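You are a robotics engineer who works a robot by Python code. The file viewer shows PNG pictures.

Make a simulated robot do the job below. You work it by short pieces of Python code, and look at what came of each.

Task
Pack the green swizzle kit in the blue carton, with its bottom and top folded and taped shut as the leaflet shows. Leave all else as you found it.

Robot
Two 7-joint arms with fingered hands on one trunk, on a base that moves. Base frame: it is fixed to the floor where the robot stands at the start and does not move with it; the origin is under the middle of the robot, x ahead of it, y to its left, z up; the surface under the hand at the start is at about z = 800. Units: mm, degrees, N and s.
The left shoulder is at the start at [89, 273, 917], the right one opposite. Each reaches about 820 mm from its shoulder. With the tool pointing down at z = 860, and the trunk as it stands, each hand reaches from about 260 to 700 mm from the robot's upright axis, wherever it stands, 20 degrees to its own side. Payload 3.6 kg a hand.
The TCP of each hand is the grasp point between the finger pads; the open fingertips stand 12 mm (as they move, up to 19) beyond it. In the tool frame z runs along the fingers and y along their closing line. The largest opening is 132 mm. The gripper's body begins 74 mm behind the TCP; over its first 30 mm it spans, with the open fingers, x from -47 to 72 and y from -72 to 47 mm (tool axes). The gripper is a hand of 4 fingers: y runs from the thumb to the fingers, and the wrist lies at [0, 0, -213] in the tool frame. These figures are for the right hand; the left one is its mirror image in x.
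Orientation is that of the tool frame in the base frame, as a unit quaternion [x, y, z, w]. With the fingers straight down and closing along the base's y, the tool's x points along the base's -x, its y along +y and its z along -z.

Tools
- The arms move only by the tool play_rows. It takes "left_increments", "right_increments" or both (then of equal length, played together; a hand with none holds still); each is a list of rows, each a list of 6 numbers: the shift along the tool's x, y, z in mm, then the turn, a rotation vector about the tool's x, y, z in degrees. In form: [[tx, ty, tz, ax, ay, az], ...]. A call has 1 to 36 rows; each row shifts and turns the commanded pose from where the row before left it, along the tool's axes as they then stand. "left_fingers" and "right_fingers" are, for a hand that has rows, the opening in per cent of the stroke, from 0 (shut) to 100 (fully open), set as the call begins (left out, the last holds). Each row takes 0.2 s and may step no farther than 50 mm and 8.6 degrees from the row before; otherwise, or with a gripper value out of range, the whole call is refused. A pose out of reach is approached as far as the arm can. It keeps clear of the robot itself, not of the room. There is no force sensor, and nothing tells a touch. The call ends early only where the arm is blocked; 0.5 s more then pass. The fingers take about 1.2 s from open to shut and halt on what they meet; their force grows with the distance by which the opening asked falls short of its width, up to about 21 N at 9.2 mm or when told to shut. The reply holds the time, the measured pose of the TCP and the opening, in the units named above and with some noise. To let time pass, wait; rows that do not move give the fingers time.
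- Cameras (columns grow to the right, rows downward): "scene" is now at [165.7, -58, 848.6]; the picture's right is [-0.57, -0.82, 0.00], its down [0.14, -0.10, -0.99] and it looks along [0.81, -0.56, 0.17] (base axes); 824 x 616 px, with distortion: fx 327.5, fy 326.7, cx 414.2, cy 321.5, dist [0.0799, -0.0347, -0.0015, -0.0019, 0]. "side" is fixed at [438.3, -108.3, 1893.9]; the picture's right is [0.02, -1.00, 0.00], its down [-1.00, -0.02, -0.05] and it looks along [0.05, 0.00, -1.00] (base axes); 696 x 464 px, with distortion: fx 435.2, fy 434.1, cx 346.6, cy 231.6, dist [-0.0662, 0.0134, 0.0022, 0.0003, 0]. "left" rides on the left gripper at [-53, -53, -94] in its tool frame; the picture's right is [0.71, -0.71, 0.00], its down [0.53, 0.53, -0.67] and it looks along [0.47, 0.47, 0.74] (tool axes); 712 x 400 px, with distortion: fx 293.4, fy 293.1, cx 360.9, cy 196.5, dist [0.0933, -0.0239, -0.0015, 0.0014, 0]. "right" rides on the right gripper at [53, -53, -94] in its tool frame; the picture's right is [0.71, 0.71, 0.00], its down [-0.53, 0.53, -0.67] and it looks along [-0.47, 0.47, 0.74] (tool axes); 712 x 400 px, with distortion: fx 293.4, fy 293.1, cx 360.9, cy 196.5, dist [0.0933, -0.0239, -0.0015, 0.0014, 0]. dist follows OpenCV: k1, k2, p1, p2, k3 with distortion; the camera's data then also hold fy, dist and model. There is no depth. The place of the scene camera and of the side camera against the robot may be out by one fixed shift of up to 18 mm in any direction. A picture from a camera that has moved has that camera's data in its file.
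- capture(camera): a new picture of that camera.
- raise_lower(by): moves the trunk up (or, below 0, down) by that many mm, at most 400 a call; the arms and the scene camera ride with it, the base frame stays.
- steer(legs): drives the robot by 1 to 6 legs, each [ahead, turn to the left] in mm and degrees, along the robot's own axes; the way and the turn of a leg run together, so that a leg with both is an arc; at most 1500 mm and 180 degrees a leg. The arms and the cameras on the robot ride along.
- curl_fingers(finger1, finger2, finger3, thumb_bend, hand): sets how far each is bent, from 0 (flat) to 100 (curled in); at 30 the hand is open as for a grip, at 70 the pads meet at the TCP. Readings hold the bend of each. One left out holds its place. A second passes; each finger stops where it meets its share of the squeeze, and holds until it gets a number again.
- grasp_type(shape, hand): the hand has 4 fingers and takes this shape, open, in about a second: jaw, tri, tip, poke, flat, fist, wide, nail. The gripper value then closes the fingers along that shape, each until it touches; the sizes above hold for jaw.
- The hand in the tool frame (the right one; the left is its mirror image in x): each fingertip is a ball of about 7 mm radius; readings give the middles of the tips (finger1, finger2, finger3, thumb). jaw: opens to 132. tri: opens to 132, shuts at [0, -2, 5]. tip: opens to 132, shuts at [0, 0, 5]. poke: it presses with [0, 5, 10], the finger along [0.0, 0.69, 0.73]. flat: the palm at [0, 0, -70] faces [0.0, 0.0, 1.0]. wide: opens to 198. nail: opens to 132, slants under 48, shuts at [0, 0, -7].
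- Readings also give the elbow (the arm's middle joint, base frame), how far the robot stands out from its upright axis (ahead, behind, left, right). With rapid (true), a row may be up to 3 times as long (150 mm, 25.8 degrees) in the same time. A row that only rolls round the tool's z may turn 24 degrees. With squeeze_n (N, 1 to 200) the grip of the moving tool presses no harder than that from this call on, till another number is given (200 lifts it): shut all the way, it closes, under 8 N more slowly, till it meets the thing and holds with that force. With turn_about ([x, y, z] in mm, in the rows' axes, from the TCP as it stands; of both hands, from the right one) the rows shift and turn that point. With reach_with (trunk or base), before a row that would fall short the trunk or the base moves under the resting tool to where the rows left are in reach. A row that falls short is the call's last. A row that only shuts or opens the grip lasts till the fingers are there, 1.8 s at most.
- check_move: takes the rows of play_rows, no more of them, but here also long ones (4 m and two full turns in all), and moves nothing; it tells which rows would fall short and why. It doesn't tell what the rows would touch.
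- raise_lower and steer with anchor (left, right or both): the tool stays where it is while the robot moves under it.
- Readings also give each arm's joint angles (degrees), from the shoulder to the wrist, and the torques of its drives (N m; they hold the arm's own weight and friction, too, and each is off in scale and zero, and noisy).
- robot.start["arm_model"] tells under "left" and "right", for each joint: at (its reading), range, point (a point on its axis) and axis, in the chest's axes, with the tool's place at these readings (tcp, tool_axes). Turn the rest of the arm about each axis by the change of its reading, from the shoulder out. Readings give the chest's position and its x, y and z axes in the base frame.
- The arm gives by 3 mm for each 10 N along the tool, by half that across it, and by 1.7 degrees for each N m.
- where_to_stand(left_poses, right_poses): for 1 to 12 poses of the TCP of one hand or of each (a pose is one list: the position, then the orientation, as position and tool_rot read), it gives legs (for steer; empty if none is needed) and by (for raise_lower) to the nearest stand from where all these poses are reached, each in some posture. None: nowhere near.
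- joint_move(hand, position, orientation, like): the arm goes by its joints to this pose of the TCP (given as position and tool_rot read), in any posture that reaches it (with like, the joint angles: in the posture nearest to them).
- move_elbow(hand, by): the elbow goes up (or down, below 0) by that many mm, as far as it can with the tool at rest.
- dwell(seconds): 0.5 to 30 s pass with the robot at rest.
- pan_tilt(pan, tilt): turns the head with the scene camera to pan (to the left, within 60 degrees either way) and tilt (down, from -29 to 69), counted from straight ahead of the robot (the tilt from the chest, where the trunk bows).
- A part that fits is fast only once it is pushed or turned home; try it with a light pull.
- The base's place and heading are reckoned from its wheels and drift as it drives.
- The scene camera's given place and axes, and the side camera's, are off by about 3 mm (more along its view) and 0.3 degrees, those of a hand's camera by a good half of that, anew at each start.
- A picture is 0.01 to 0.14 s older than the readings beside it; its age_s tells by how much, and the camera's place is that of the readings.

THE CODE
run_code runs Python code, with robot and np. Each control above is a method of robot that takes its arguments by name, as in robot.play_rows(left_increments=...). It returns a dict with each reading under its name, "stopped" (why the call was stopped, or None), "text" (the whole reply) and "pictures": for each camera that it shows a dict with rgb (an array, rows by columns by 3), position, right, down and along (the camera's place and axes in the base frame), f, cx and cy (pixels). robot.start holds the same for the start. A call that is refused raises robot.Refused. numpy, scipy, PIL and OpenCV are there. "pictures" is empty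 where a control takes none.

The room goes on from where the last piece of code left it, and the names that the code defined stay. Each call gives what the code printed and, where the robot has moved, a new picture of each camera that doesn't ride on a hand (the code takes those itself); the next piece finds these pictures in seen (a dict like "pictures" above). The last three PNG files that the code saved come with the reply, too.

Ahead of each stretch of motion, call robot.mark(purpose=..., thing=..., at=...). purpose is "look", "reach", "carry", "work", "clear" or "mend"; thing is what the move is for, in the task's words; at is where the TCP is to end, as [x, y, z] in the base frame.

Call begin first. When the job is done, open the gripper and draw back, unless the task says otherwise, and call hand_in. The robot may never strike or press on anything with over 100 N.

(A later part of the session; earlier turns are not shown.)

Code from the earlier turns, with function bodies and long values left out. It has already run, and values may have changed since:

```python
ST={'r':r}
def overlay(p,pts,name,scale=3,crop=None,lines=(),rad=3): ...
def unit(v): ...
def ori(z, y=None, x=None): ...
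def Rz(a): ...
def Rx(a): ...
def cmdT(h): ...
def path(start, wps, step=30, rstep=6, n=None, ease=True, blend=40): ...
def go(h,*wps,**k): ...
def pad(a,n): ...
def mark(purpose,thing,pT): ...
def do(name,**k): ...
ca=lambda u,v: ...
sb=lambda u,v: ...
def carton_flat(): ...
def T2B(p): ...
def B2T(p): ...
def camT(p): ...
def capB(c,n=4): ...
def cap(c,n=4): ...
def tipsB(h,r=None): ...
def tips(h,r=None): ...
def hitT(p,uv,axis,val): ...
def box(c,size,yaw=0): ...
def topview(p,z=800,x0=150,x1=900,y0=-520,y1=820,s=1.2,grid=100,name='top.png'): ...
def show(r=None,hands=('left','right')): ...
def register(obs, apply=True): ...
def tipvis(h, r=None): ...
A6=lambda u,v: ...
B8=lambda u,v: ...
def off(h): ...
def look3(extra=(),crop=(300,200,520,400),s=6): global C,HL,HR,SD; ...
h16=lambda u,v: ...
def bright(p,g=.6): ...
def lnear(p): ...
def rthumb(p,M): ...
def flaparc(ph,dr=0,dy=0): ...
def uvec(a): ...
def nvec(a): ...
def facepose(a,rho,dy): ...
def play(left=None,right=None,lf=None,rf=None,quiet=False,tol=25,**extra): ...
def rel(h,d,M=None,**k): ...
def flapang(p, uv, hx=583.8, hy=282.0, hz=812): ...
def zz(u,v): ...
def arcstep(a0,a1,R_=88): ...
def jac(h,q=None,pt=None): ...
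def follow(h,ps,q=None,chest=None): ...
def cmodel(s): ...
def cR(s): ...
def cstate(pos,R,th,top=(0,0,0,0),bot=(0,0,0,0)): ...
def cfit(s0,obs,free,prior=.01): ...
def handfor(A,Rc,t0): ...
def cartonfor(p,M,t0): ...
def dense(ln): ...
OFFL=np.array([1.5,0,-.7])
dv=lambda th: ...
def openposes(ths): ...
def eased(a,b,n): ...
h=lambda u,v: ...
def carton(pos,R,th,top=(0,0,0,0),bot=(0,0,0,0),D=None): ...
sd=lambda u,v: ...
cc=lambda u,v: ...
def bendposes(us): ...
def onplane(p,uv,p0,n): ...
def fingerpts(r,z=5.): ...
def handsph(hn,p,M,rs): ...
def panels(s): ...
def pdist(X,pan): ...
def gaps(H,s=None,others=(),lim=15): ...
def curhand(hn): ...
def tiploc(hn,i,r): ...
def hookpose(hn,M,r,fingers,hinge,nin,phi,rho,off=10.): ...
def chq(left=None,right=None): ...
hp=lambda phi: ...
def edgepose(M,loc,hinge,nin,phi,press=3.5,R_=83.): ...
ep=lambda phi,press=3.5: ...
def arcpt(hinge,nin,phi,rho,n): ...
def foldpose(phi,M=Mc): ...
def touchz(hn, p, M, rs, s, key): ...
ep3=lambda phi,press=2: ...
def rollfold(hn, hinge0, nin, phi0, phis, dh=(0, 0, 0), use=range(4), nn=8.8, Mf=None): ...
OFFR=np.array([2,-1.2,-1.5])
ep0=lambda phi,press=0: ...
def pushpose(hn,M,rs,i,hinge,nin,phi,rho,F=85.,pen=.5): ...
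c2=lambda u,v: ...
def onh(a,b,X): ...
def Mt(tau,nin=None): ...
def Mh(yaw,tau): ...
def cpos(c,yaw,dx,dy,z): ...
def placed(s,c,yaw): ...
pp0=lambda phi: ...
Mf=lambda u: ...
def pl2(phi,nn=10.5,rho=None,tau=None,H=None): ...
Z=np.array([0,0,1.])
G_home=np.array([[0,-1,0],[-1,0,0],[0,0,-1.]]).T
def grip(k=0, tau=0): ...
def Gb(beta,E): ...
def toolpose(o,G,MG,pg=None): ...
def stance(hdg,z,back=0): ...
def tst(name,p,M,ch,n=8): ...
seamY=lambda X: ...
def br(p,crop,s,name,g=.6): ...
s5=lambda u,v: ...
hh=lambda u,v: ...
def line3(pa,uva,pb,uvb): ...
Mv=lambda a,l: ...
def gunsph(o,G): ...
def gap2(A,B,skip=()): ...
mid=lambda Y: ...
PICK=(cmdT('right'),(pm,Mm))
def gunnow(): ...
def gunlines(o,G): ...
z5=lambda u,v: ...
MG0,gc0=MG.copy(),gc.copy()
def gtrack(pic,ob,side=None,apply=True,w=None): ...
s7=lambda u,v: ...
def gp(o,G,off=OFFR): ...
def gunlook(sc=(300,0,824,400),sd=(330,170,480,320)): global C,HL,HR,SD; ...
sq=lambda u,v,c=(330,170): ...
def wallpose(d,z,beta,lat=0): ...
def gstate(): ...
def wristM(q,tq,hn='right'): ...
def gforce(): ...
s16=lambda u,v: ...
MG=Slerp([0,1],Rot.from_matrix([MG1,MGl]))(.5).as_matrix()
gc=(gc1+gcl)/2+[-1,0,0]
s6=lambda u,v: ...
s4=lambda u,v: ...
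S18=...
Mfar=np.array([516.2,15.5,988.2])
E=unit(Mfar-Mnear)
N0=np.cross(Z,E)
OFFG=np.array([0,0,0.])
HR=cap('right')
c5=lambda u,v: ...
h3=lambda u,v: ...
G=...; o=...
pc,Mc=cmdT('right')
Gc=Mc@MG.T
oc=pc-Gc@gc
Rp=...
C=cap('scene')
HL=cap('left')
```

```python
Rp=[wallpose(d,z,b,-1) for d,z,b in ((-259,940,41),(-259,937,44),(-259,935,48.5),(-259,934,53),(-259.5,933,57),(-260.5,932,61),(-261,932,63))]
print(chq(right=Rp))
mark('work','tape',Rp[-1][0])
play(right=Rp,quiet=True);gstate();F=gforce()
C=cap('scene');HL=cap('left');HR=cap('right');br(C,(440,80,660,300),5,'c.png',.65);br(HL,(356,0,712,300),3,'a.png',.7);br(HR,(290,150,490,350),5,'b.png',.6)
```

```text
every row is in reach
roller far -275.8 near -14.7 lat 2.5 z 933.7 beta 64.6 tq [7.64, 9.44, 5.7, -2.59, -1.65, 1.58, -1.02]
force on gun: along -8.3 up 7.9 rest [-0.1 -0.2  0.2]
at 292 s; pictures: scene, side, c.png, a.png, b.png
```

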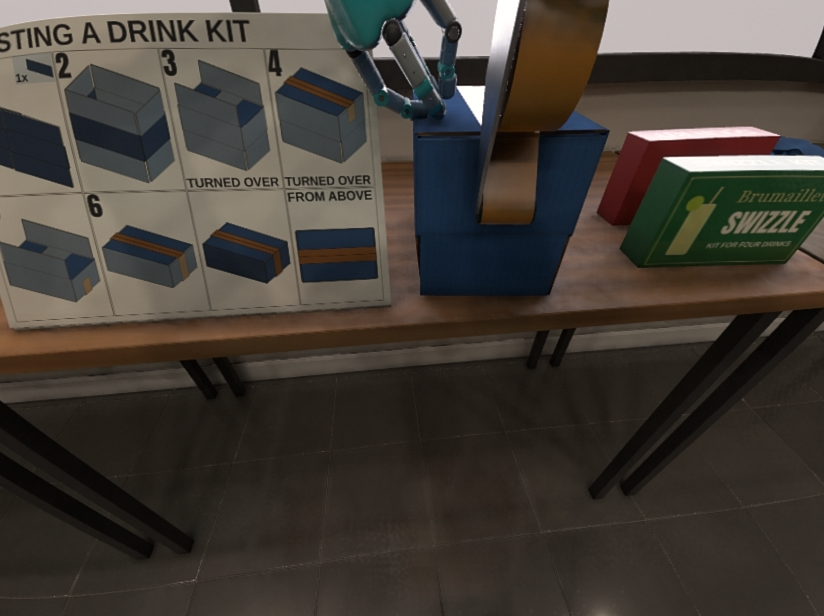

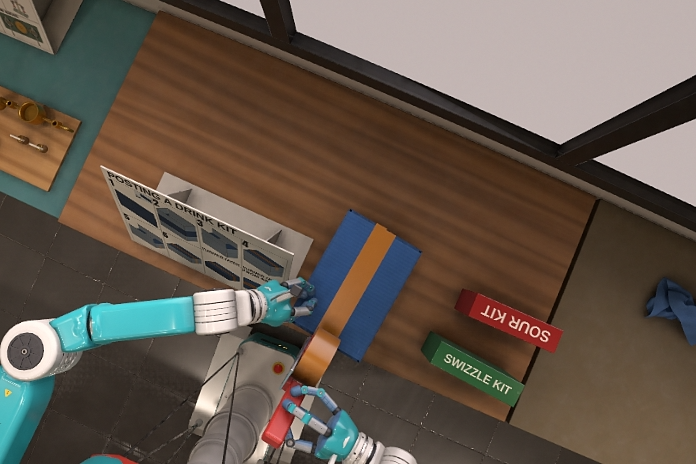

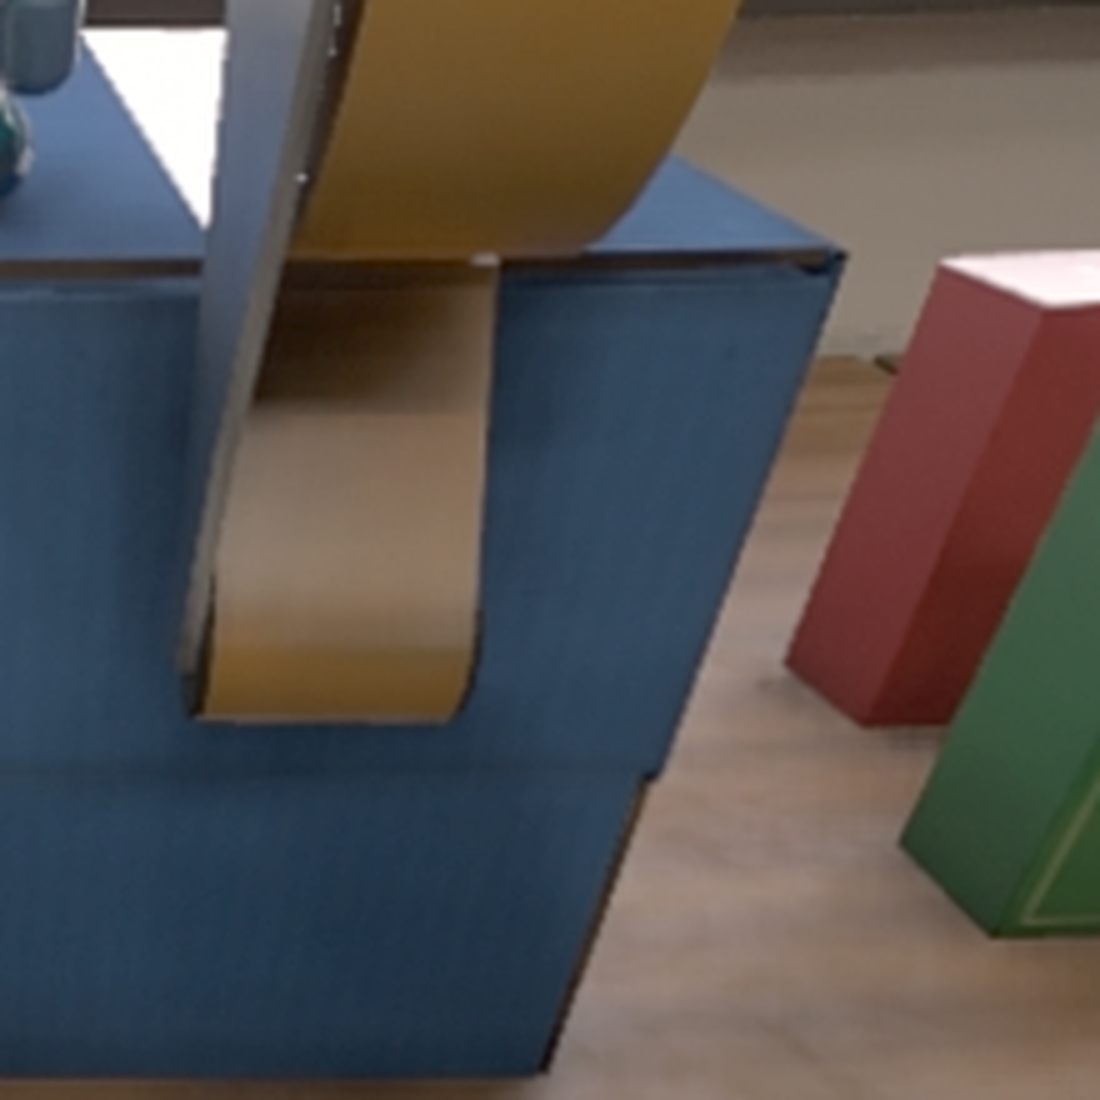

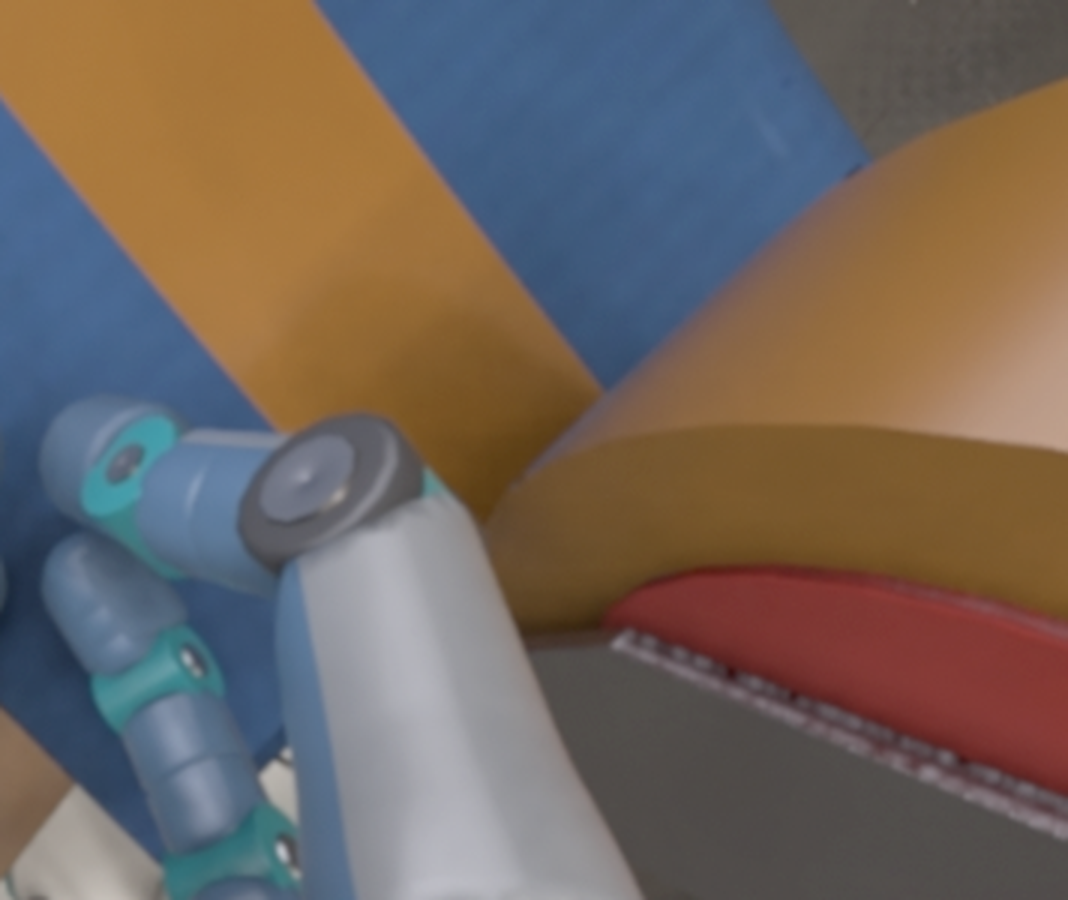

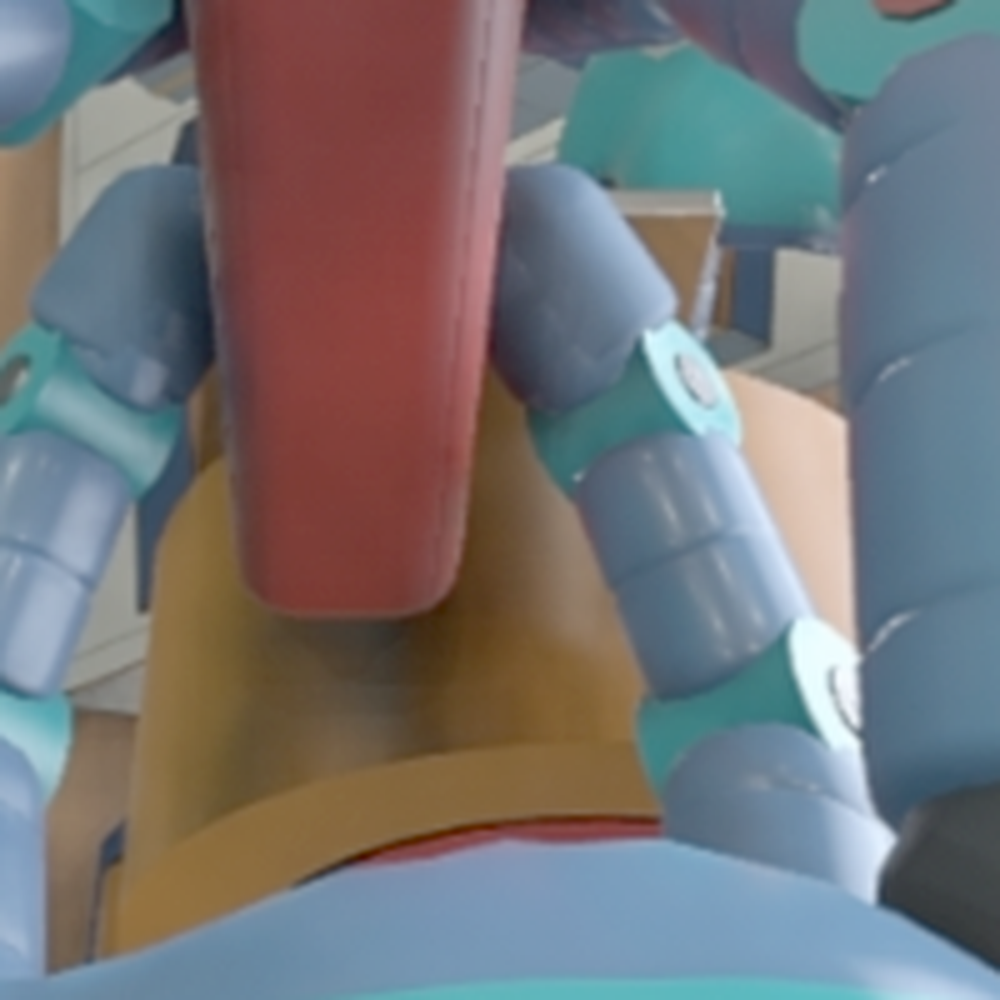

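```python
Rp=[wallpose(d,z,b,-1) for d,z,b in ((-266,933,64),(-275,934,64),(-288,937,64),(-302,942,64),(-312,948,64))]
print(chq(right=Rp))
mark('clear','tape gun',Rp[-1][0])
play(right=Rp,quiet=True);gstate();F=gforce()
C=cap('scene');HL=cap('left');HR=cap('right');SD=cap('side');br(C,(440,80,660,300),5,'c.png',.65);br(HL,(356,0,712,400),2.5,'a.png',.7);br(SD,(270,310,370,410),9,'b.png',.6)
```

```text
every row is in reach
roller far -314.2 near -53.1 lat 2.7 z 948.9 beta 64.0 tq [8.07, 6.96, 6.26, 2.54, 0.32, 1.14, -0.26]
force on gun: along 0.1 up -0.5 rest [ 0.   0.1 -0.1]
at 295 s; pictures: scene, side, c.png, a.png, b.png
```

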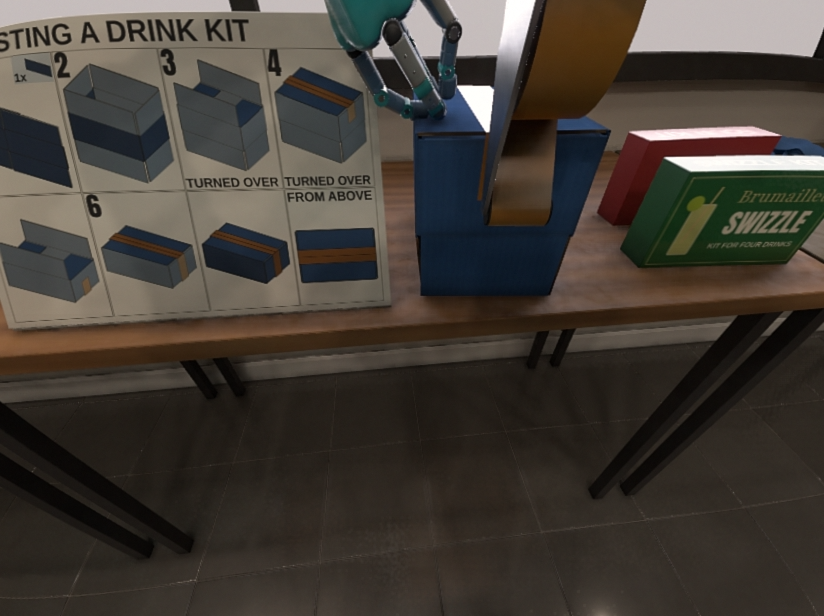

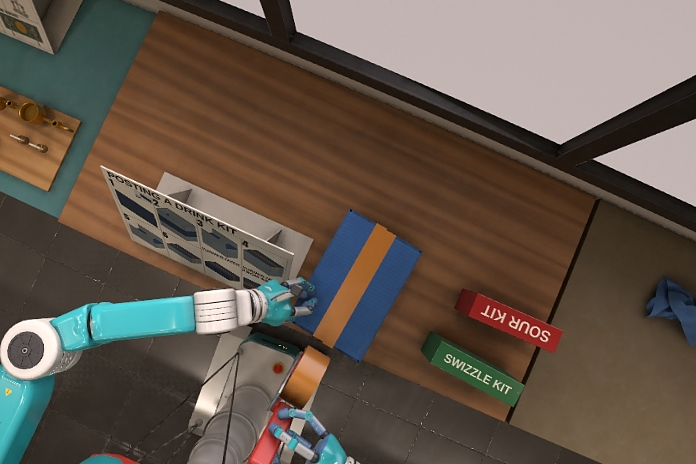

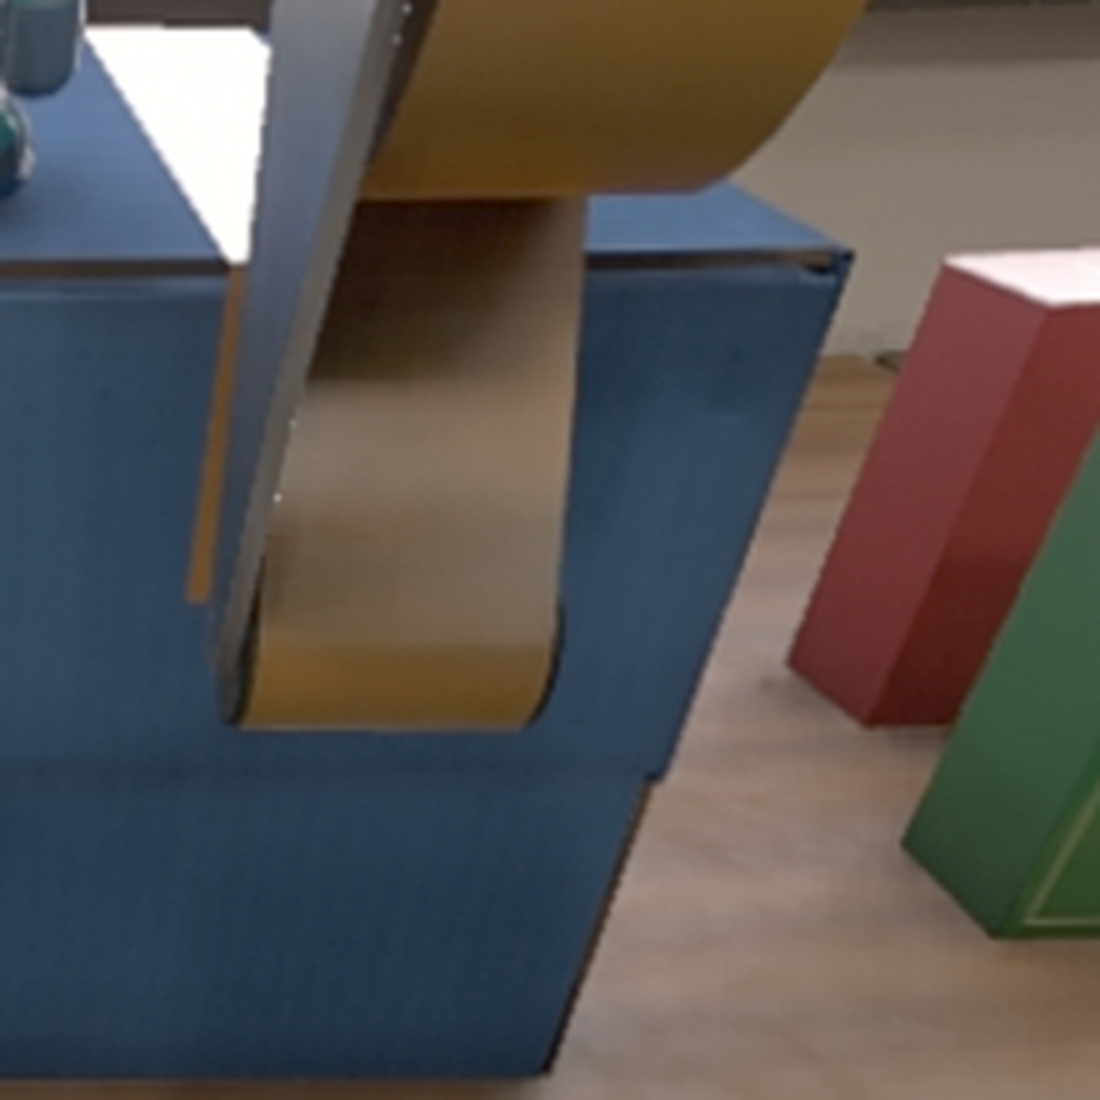

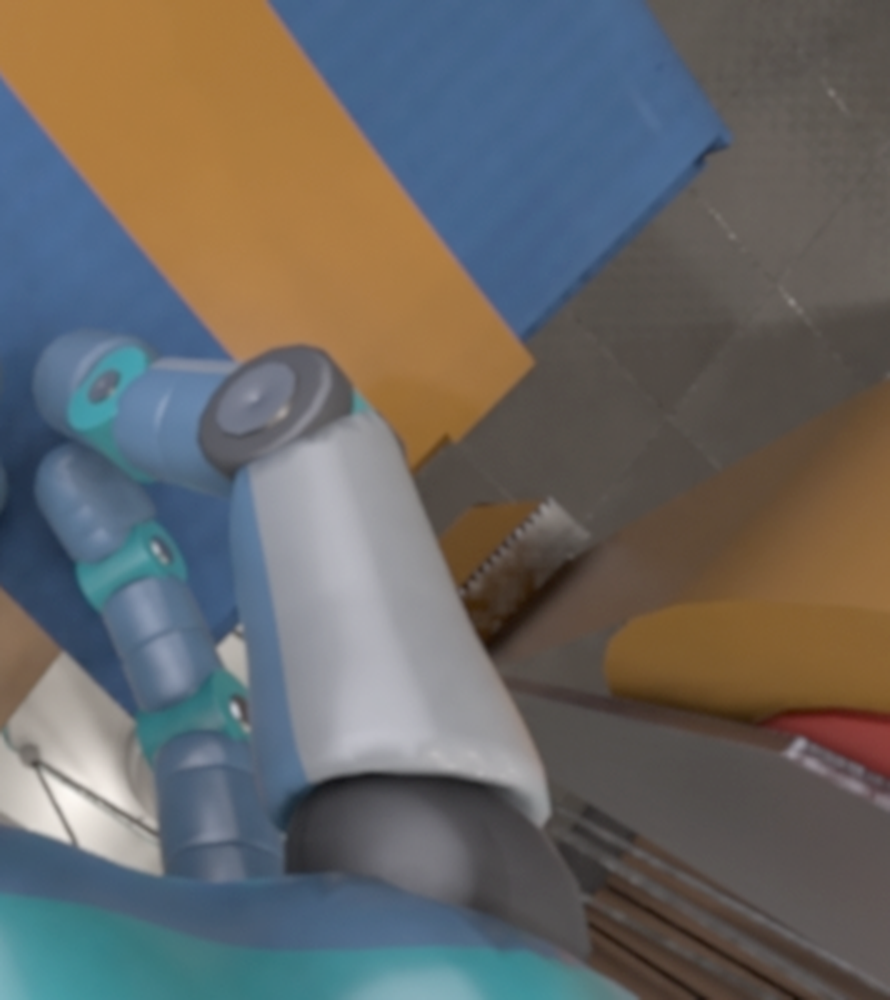

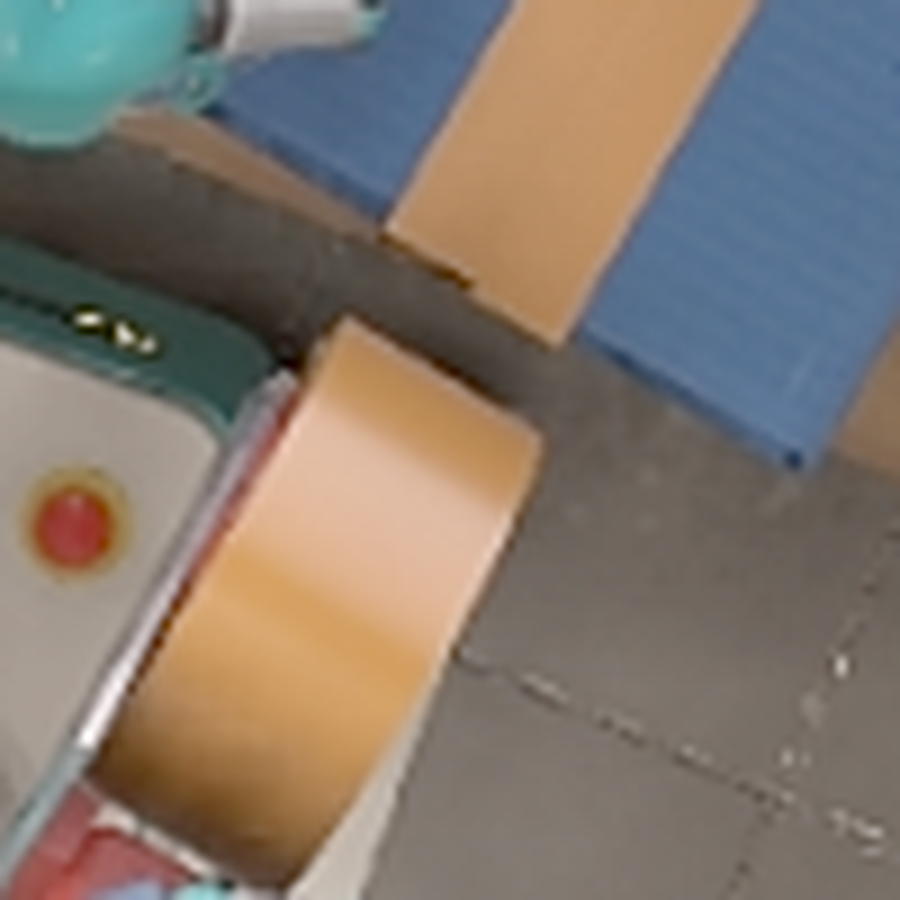

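```python
o,G=gtrack(HR,{'plate':z5(722,213),'hl':z5(272,615),'hr':z5(435,613),'roller':z5(107,870),'apex':z5(575,742)},apply=False) if False else gunnow()
br(HR,(290,150,490,350),5,'b.png',.6)
eB=Rz(4.0)@np.array([1.,0,0]);dB=280*eB
MGh=MG.copy()
pH=np.array([612,-228,1065.])-dB;MH_=G_home@MG0
pc,Mc=cmdT('right')
wps=[(np.array(p,float),Rx(t-90)@Gb(b,E)@MG) for t,b,p in ((84,48,(125,-20,1170)),(64,8,(175,-120,1150)),(40,-30,(240,-195,1115)),(16,-66,(300,-235,1085)))]
Rp=path((pc,Mc),wps+[(pH,MH_)],step=34,rstep=8.0,blend=30);print(len(Rp),chq(right=Rp))
pl,Ml=cmdT('left');MLs=ori(unit([0.1,-.55,-.83]),x=[-1,0,0]);pLs=np.array([375,62,1075.])-dB
Lp=go('left',(pl+[0,0,45],Ml),n=4);Lp=Lp+[Lp[-1]]*2+path(Lp[-1],[(np.array([230,90,1075.]),MLs),(pLs,MLs)],n=12)
print(chq(left=pad(Lp,len(Rp)),right=Rp))
for (p,M),(q,N),f in list(zip(Rp,pad(Lp,len(Rp)),follow('right',Rp)))[::2]:
    G=M@MG.T;gs=gunsph(p-G@gc,G);Hl=handsph('left',q,N,13);print(p.round().tolist(),f[0].round().tolist(),'minz',gs[0][:,2].min().round(),gap2(gs,Hl)[0],gap2(handsph('right',p,M,20),Hl)[0],gaps(gs,S18,lim=40))
```

```text
26 every row is in reach
every row is in reach
[124.0, 43.0, 1150.0] [16.0, 65.0, -13.0, 134.0, 124.0, -33.0, 58.0] minz 956.0 58.3 153.6 {'t0': (27.8, 'blade'), 't2': (27.4, 'blade'), 'W3': (22.9, 'blade'), 't3': (23.9, 'blade')}
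[126.0, -13.0, 1166.0] [9.0, 66.0, 3.0, 131.0, 130.0, -46.0, 44.0] minz 997.0 98.0 184.0 {'W0': (-2.4, 'roller'), 't0': (-4.7, 'roller'), 'W3': (-0.7, 'roller'), 't3': (-1.7, 'roller')}
[141.0, -52.0, 1164.0] [9.0, 66.0, 9.0, 124.0, 130.0, -58.0, 30.0] minz 1032.0 126.8 202.3 {}
[158.0, -86.0, 1157.0] [11.0, 66.0, 11.0, 118.0, 128.0, -68.0, 16.0] minz 1071.0 147.2 207.4 {}
[175.0, -119.0, 1149.0] [13.0, 66.0, 13.0, 112.0, 125.0, -75.0, 1.0] minz 1112.0 160.0 197.4 {}
[197.0, -145.0, 1138.0] [19.0, 67.0, 9.0, 104.0, 121.0, -84.0, -14.0] minz 1121.0 156.2 192.4 {}
[218.0, -170.0, 1127.0] [25.0, 68.0, 5.0, 97.0, 116.0, -91.0, -30.0] minz 1096.0 150.5 201.7 {}
[240.0, -194.0, 1115.0] [31.0, 68.0, 2.0, 92.0, 109.0, -95.0, -47.0] minz 1076.0 156.0 224.5 {}
[261.0, -209.0, 1104.0] [38.0, 67.0, -5.0, 85.0, 103.0, -100.0, -62.0] minz 1064.0 167.1 240.0 {}
[282.0, -223.0, 1094.0] [45.0, 66.0, -11.0, 80.0, 95.0, -104.0, -78.0] minz 1058.0 175.1 253.9 {}
[302.0, -235.0, 1084.0] [51.0, 65.0, -17.0, 76.0, 88.0, -105.0, -93.0] minz 1056.0 179.2 268.5 {}
[316.0, -241.0, 1075.0] [58.0, 62.0, -25.0, 71.0, 81.0, -108.0, -108.0] minz 1052.0 185.9 279.6 {}
[330.0, -246.0, 1067.0] [63.0, 60.0, -32.0, 67.0, 74.0, -110.0, -121.0] minz 1031.0 192.7 291.1 {'W0': (38.6, 'plate'), 't0': (38.6, 'plate')}
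at 295 s; pictures: scene, side, b.png
```

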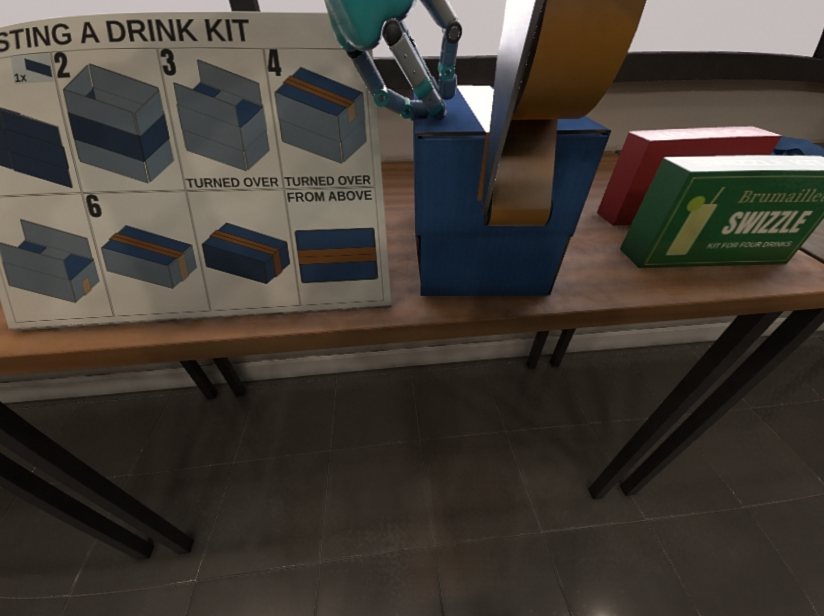

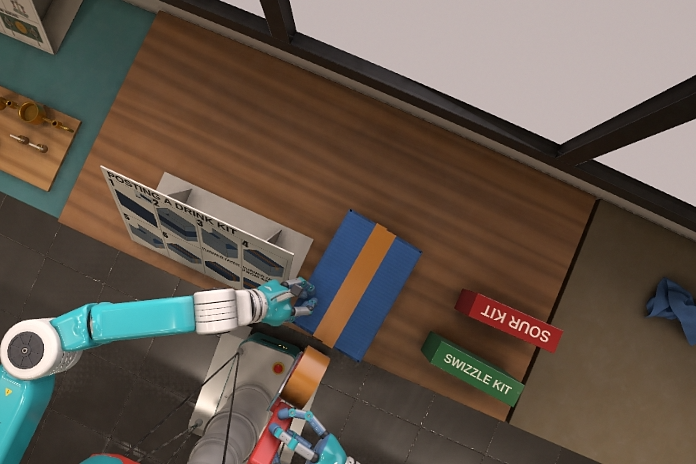

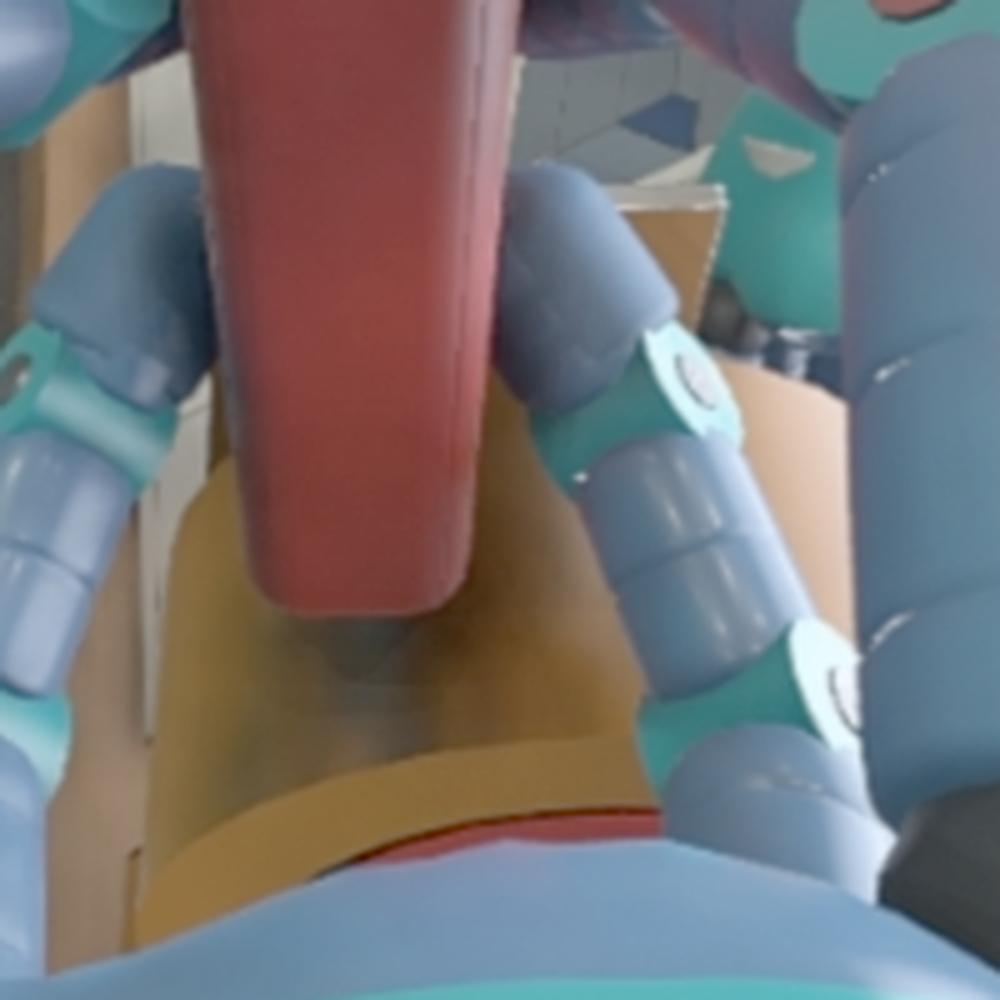

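```python
import inspect
show()
print(S18)
print(dB, PICK)
print(MG, gc, MG0, gc0)
```

```text
t 294.6 stopped None []
left T [ 324.6  106.5 1006.9] x [-0.96, -0.08, -0.28] y [0.1, 0.82, -0.57] z [0.28, -0.57, -0.77] w 11.9 jaw [66.0, 66.0, 65.0, 66.0]
   err [ 0.4 -1.6 11.1] [-0.3 -0.6 -0.1] q [84.0, 19.2, -73.2, 67.4, -91.4, 47.7, -32.4] elb [  95.7  463.1 1188.4] leaf 82 tq [4.9, 1.64, -3.57, -1.32, -0.26, 1.88, 0.06]
right T [ 121.5   58.  1146.7] x [0.3, 0.0, 0.96] y [0.94, -0.17, -0.29] z [0.16, 0.99, -0.05] w 33.2 jaw [62.0, 62.0, 62.0, 60.0]
   err [-1.9  2.6  0.9] [ 0.3 -0.   0.1] q [17.5, 64.3, -16.4, 135.1, 121.6, -29.5, 61.5] elb [ -78.2 -378.8 1078. ] leaf 342 tq [8.07, 6.96, 6.26, 2.54, 0.32, 1.14, -0.26]
chest [-236.8  166.9 1204.5] heading 4.0
{'x': np.float64(248.4342447510773), 'y': np.float64(-38.016209041762096), 'z': np.float64(988.2239764851779), 'rx': 0, 'ry': 0, 'rz': 0, 'R0': array([[ 1. ,  0.1,  0. ],
       [-0.1,  1. ,  0. ],
       [ 0. , -0. ,  1. ]]), 'th': np.float64(90.34302869747017), 't0': 90, 't1': 90, 't2': 90, 't3': 90, 'b0': 0, 'b1': 0, 'b2': 0, 'b3': np.float64(-1.4508148385351192), 'L': np.float64(260.46040220020797), 'W': np.float64(169.82782137941155), 'H': np.float64(101.68372221132923), 'FL': np.float64(85.0868797779465), 'FS': np.float64(83.29628984391614), 'g': 3.0, 'ds': 3.0}
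[279.3  19.5   0. ] ((array([ 640.2, -228. ,  829.5]), array([[-0.6, -0.8,  0. ],
       [-0.8,  0.6,  0. ],
       [ 0. ,  0. , -1. ]])), (array([ 638.3, -229. ,  828.9]), array([[-0.6, -0.8, -0. ],
       [-0.8,  0.6,  0. ],
       [-0. ,  0. , -1. ]])))
[[ 0.7 -0.7 -0.1]
 [ 0.7  0.7  0. ]
 [ 0.  -0.1  1. ]] [214.   12.3   0.1] [[ 0.8 -0.6 -0. ]
 [ 0.6  0.8  0. ]
 [ 0.  -0.   1. ]] [213.5  13.7   1.1]
at 295 s; pictures: none, as the robot has not moved
```

```python
print(z5(0,0),z5(5,5)); print(OFFR,OFFL,OFFG)
gunlook()
```

```text
[290. 150.] [291. 151.]
[ 2.  -1.2 -1.5] [ 1.5  0.  -0.7] [0. 0. 0.]
at 295 s; pictures: b.png, a.png, c.png
```

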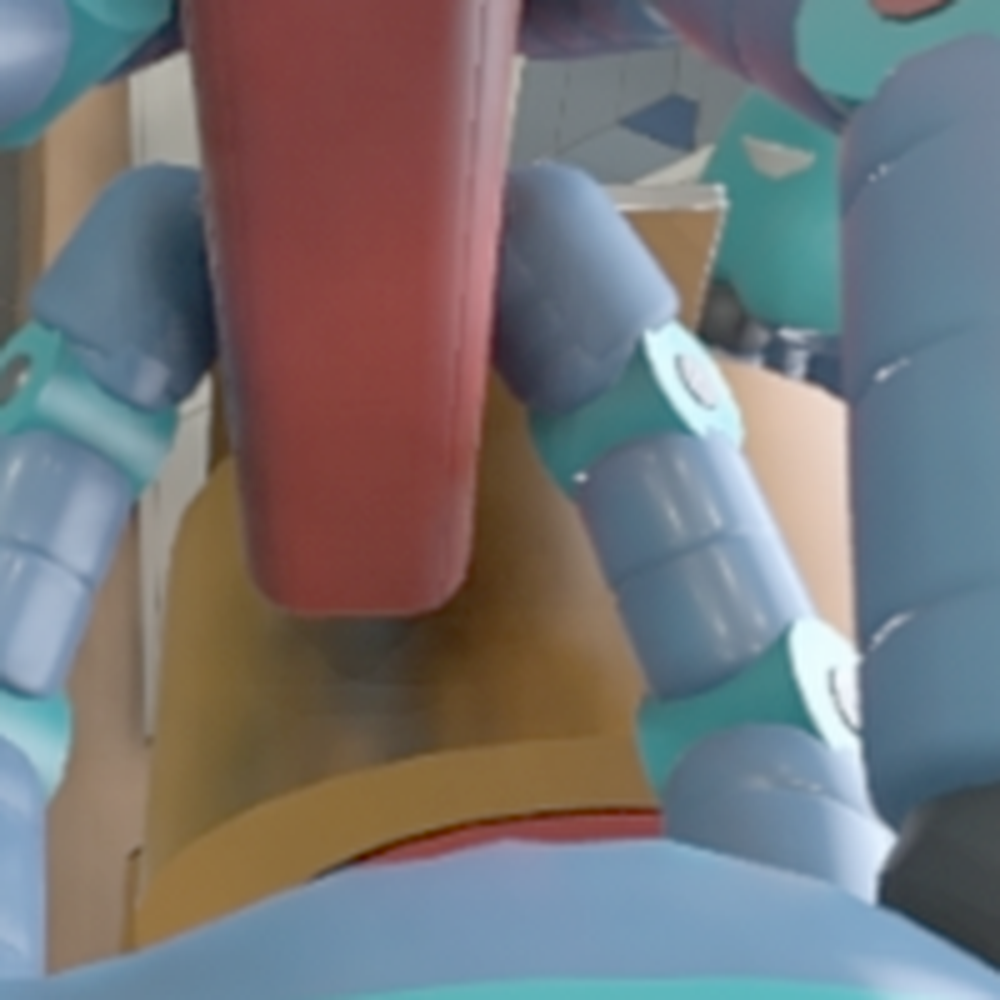

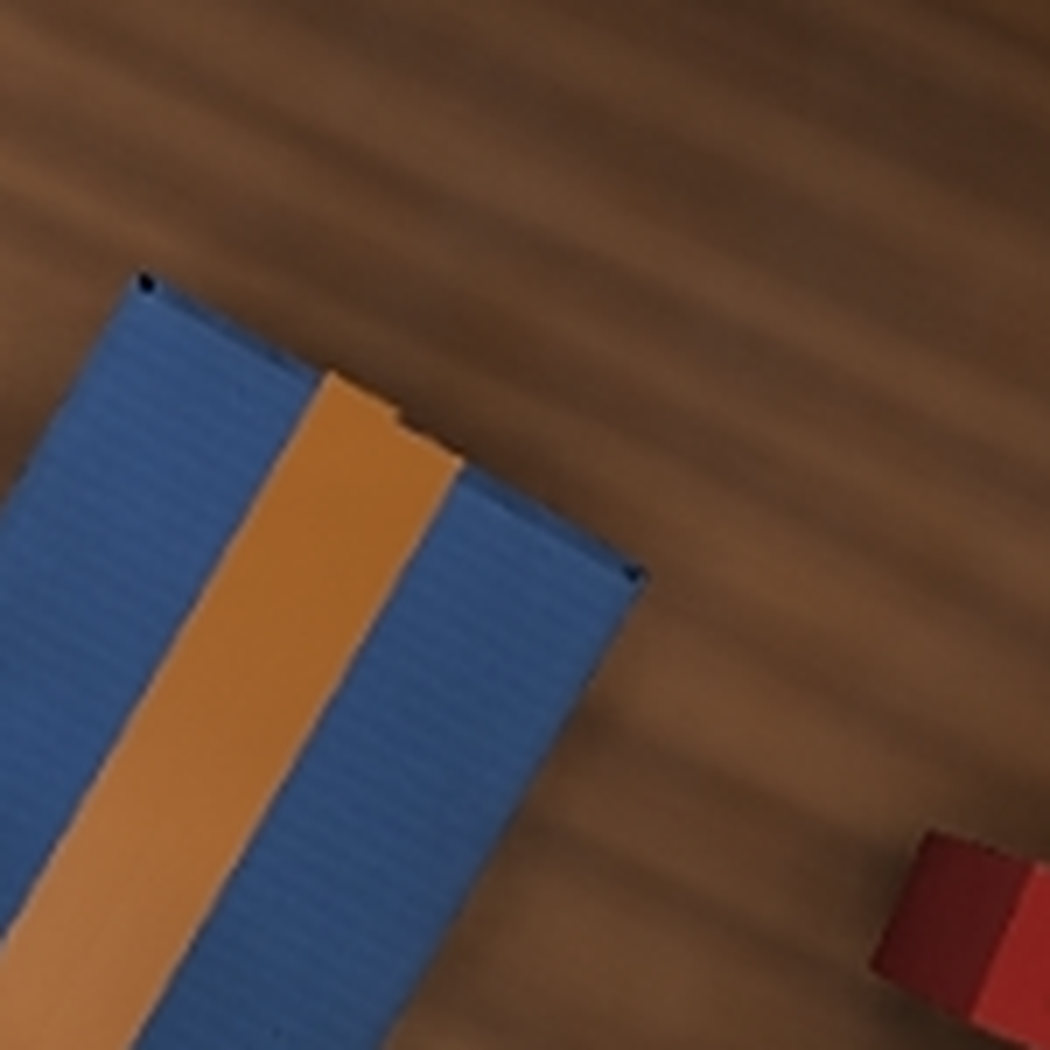

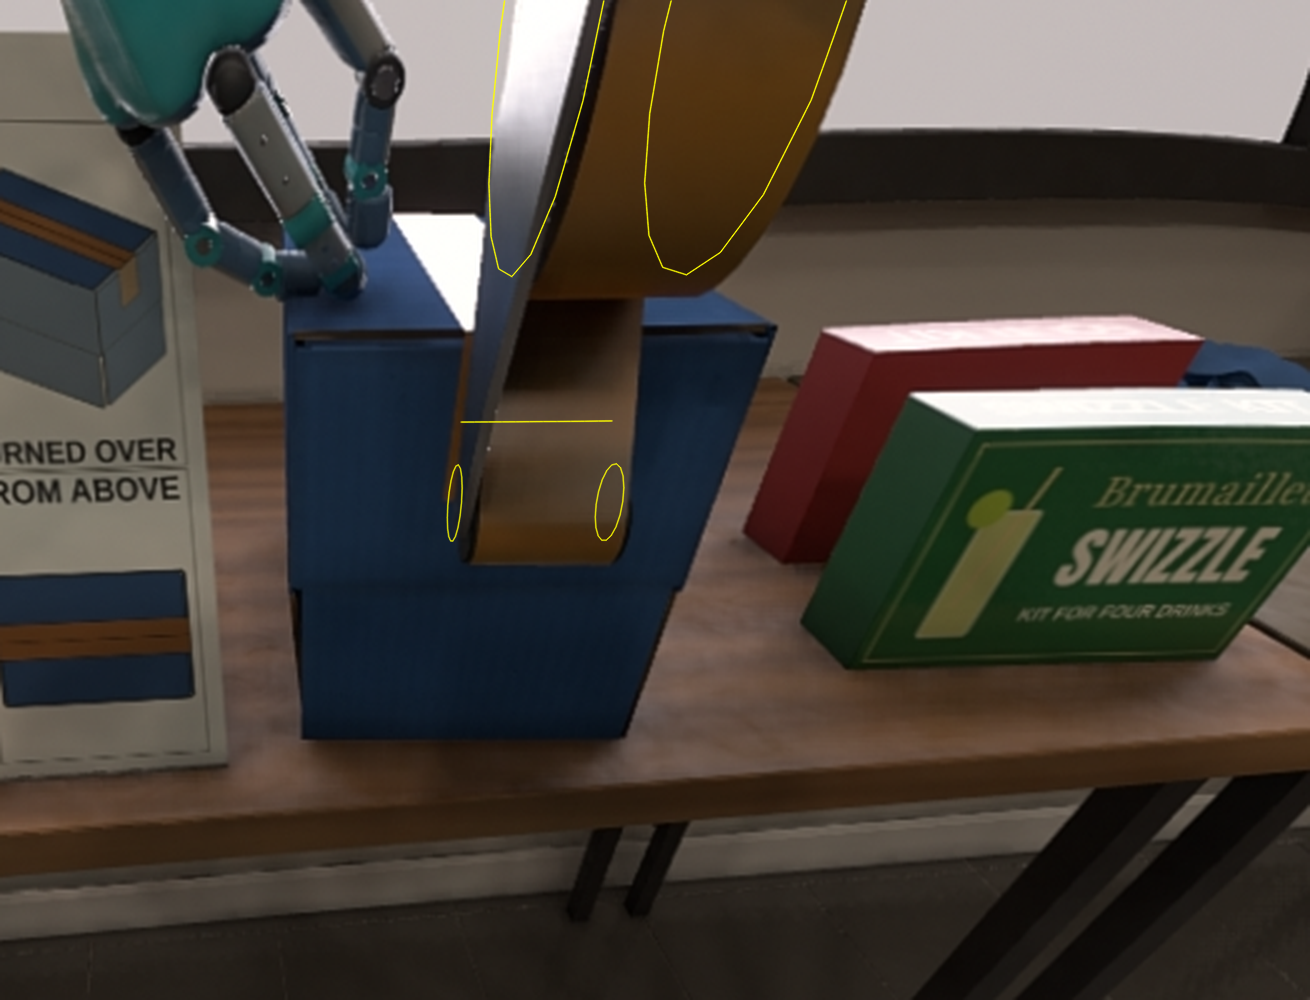

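```python
o,G=gtrack(HR,{'plate':z5(724,207),'hl':z5(282,613),'hr':z5(440,610),'roller':z5(130,853),'apex':z5(590,740)})
gstate()
for r in (7,20,40,60,73,92,105):
    print(r,[(np.round(q,0).tolist(),rad) for q,rad in fingerpts(r)])
print(len(Lp),len(Rp)); print([np.round(p,0).tolist() for p,M in Rp])
print(ST['r']['text'])
```

```text
in hand rot [ 0.6  3.6 -1. ] shift [-1.1  1.7 -0.6] res [ 0.6  0.3 -1.3  0.5  0.7  0.6 -0.   0.1  0.2 -1.5]
roller far -324.6 near -63.5 lat -0.1 z 944.4 beta 67.1 tq [8.07, 6.96, 6.26, 2.54, 0.32, 1.14, -0.26]
7 [([7.0, 5.0], 8.5), ([14.0, -1.0], 8.5), ([21.0, -8.0], 8), ([27.0, -21.0], 9), ([34.0, -35.0], 11), ([34.0, -50.0], 10), ([35.0, -66.0], 10), ([35.0, -81.0], 11)]
20 [([20.0, 5.0], 8.5), ([26.0, -2.0], 8.5), ([33.0, -9.0], 8), ([39.0, -23.0], 9), ([46.0, -36.0], 11), ([42.0, -51.0], 10), ([39.0, -66.0], 10), ([35.0, -81.0], 11)]
40 [([40.0, 5.0], 8.5), ([45.0, -3.0], 8.5), ([51.0, -11.0], 8), ([53.0, -26.0], 9), ([56.0, -40.0], 11), ([49.0, -54.0], 10), ([42.0, -67.0], 10), ([35.0, -81.0], 11)]
60 [([60.0, 5.0], 8.5), ([64.0, -4.0], 8.5), ([68.0, -12.0], 8), ([62.0, -26.0], 9), ([57.0, -40.0], 11), ([49.0, -54.0], 10), ([42.0, -67.0], 10), ([35.0, -81.0], 11)]
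73 [([73.0, 5.0], 8.5), ([76.0, -4.0], 8.5), ([79.0, -13.0], 8), ([70.0, -28.0], 9), ([62.0, -43.0], 11), ([53.0, -56.0], 10), ([44.0, -68.0], 10), ([35.0, -81.0], 11)]
92 [([92.0, 5.0], 8.5), ([92.0, -4.0], 8.5), ([92.0, -14.0], 8), ([79.0, -31.0], 9), ([66.0, -47.0], 11), ([56.0, -58.0], 10), ([45.0, -70.0], 10), ([35.0, -81.0], 11)]
105 [([105.0, 5.0], 8.5), ([103.0, -4.0], 8.5), ([100.0, -13.0], 8), ([84.0, -31.0], 9), ([68.0, -49.0], 11), ([57.0, -60.0], 10), ([46.0, -70.0], 10), ([35.0, -81.0], 11)]
18 26
[[124.0, 43.0, 1150.0], [124.0, 16.0, 1159.0], [126.0, -13.0, 1166.0], [132.0, -35.0, 1167.0], [141.0, -52.0, 1164.0], [149.0, -69.0, 1160.0], [158.0, -86.0, 1157.0], [166.0, -103.0, 1153.0], [175.0, -119.0, 1149.0], [186.0, -132.0, 1144.0], [197.0, -145.0, 1138.0], [208.0, -158.0, 1132.0], [218.0, -170.0, 1127.0], [229.0, -183.0, 1121.0], [240.0, -194.0, 1115.0], [251.0, -202.0, 1110.0], [261.0, -209.0, 1104.0], [272.0, -216.0, 1099.0], [282.0, -223.0, 1094.0], [292.0, -230.0, 1089.0], [302.0, -235.0, 1084.0], [309.0, -239.0, 1079.0], [316.0, -241.0, 1075.0], [324.0, -244.0, 1071.0], [330.0, -246.0, 1067.0], [333.0, -248.0, 1065.0]]
time: 294.6
left_position: [331.4, -24.4, 1006.9]
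left_tool_rot: [0.197, 0.92, -0.328, 0.084]
left_width: 11.9
left_shape: jaw
left_bend: [66.0, 66.0, 65.0, 66.0]
left_fingertips: [[-14.4, -0.1, 6.2], [-0.5, 13.0, 4.8], [14.5, -0.4, 5.7], [-0.1, -13.6, 4.7]]
left_joint angles: [84.0, 19.2, -73.2, 67.4, -91.4, 47.7, -32.4]
left_joint torques: [4.9, 1.64, -3.57, -1.32, -0.26, 1.88, 0.06]
left_elbow: [265.2, 394.2, 1188.4]
right_position: [126.0, 12.9, 1146.7]
right_tool_rot: [0.681, 0.249, 0.55, -0.415]
right_width: 33.2
right_shape: jaw
right_bend: [62.0, 62.0, 62.0, 60.0]
right_fingertips: [[19.8, -0.1, 4.0], [-0.6, 21.2, 3.5], [-21.8, -0.1, 3.9], [-0.2, -21.2, 3.8]]
right_joint angles: [17.5, 64.3, -16.4, 135.1, 121.6, -29.5, 61.5]
right_joint torques: [8.07, 6.96, 6.26, 2.54, 0.32, 1.14, -0.26]
right_elbow: [-232.6, -306.7, 1078.0]
right joints allow a turn about the tool's z of: [150.0, -250.0]
trunk travel left (down, up): [-481.0, 195.0]
robot x, y, heading: [-159.6, 259.1, -19.7]
stands out: [599.0, 259.0, 352.0, 630.0]
chest position: [-158.3, 256.7, 1204.5]
chest axes: [[0.9429, -0.333, -0.0125], [0.333, 0.9429, -0.0002], [0.0119, -0.0039, 0.9999]]
head pan, tilt: [-10.0, 42.0]
at 295 s; pictures: none, as the robot has not moved
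```

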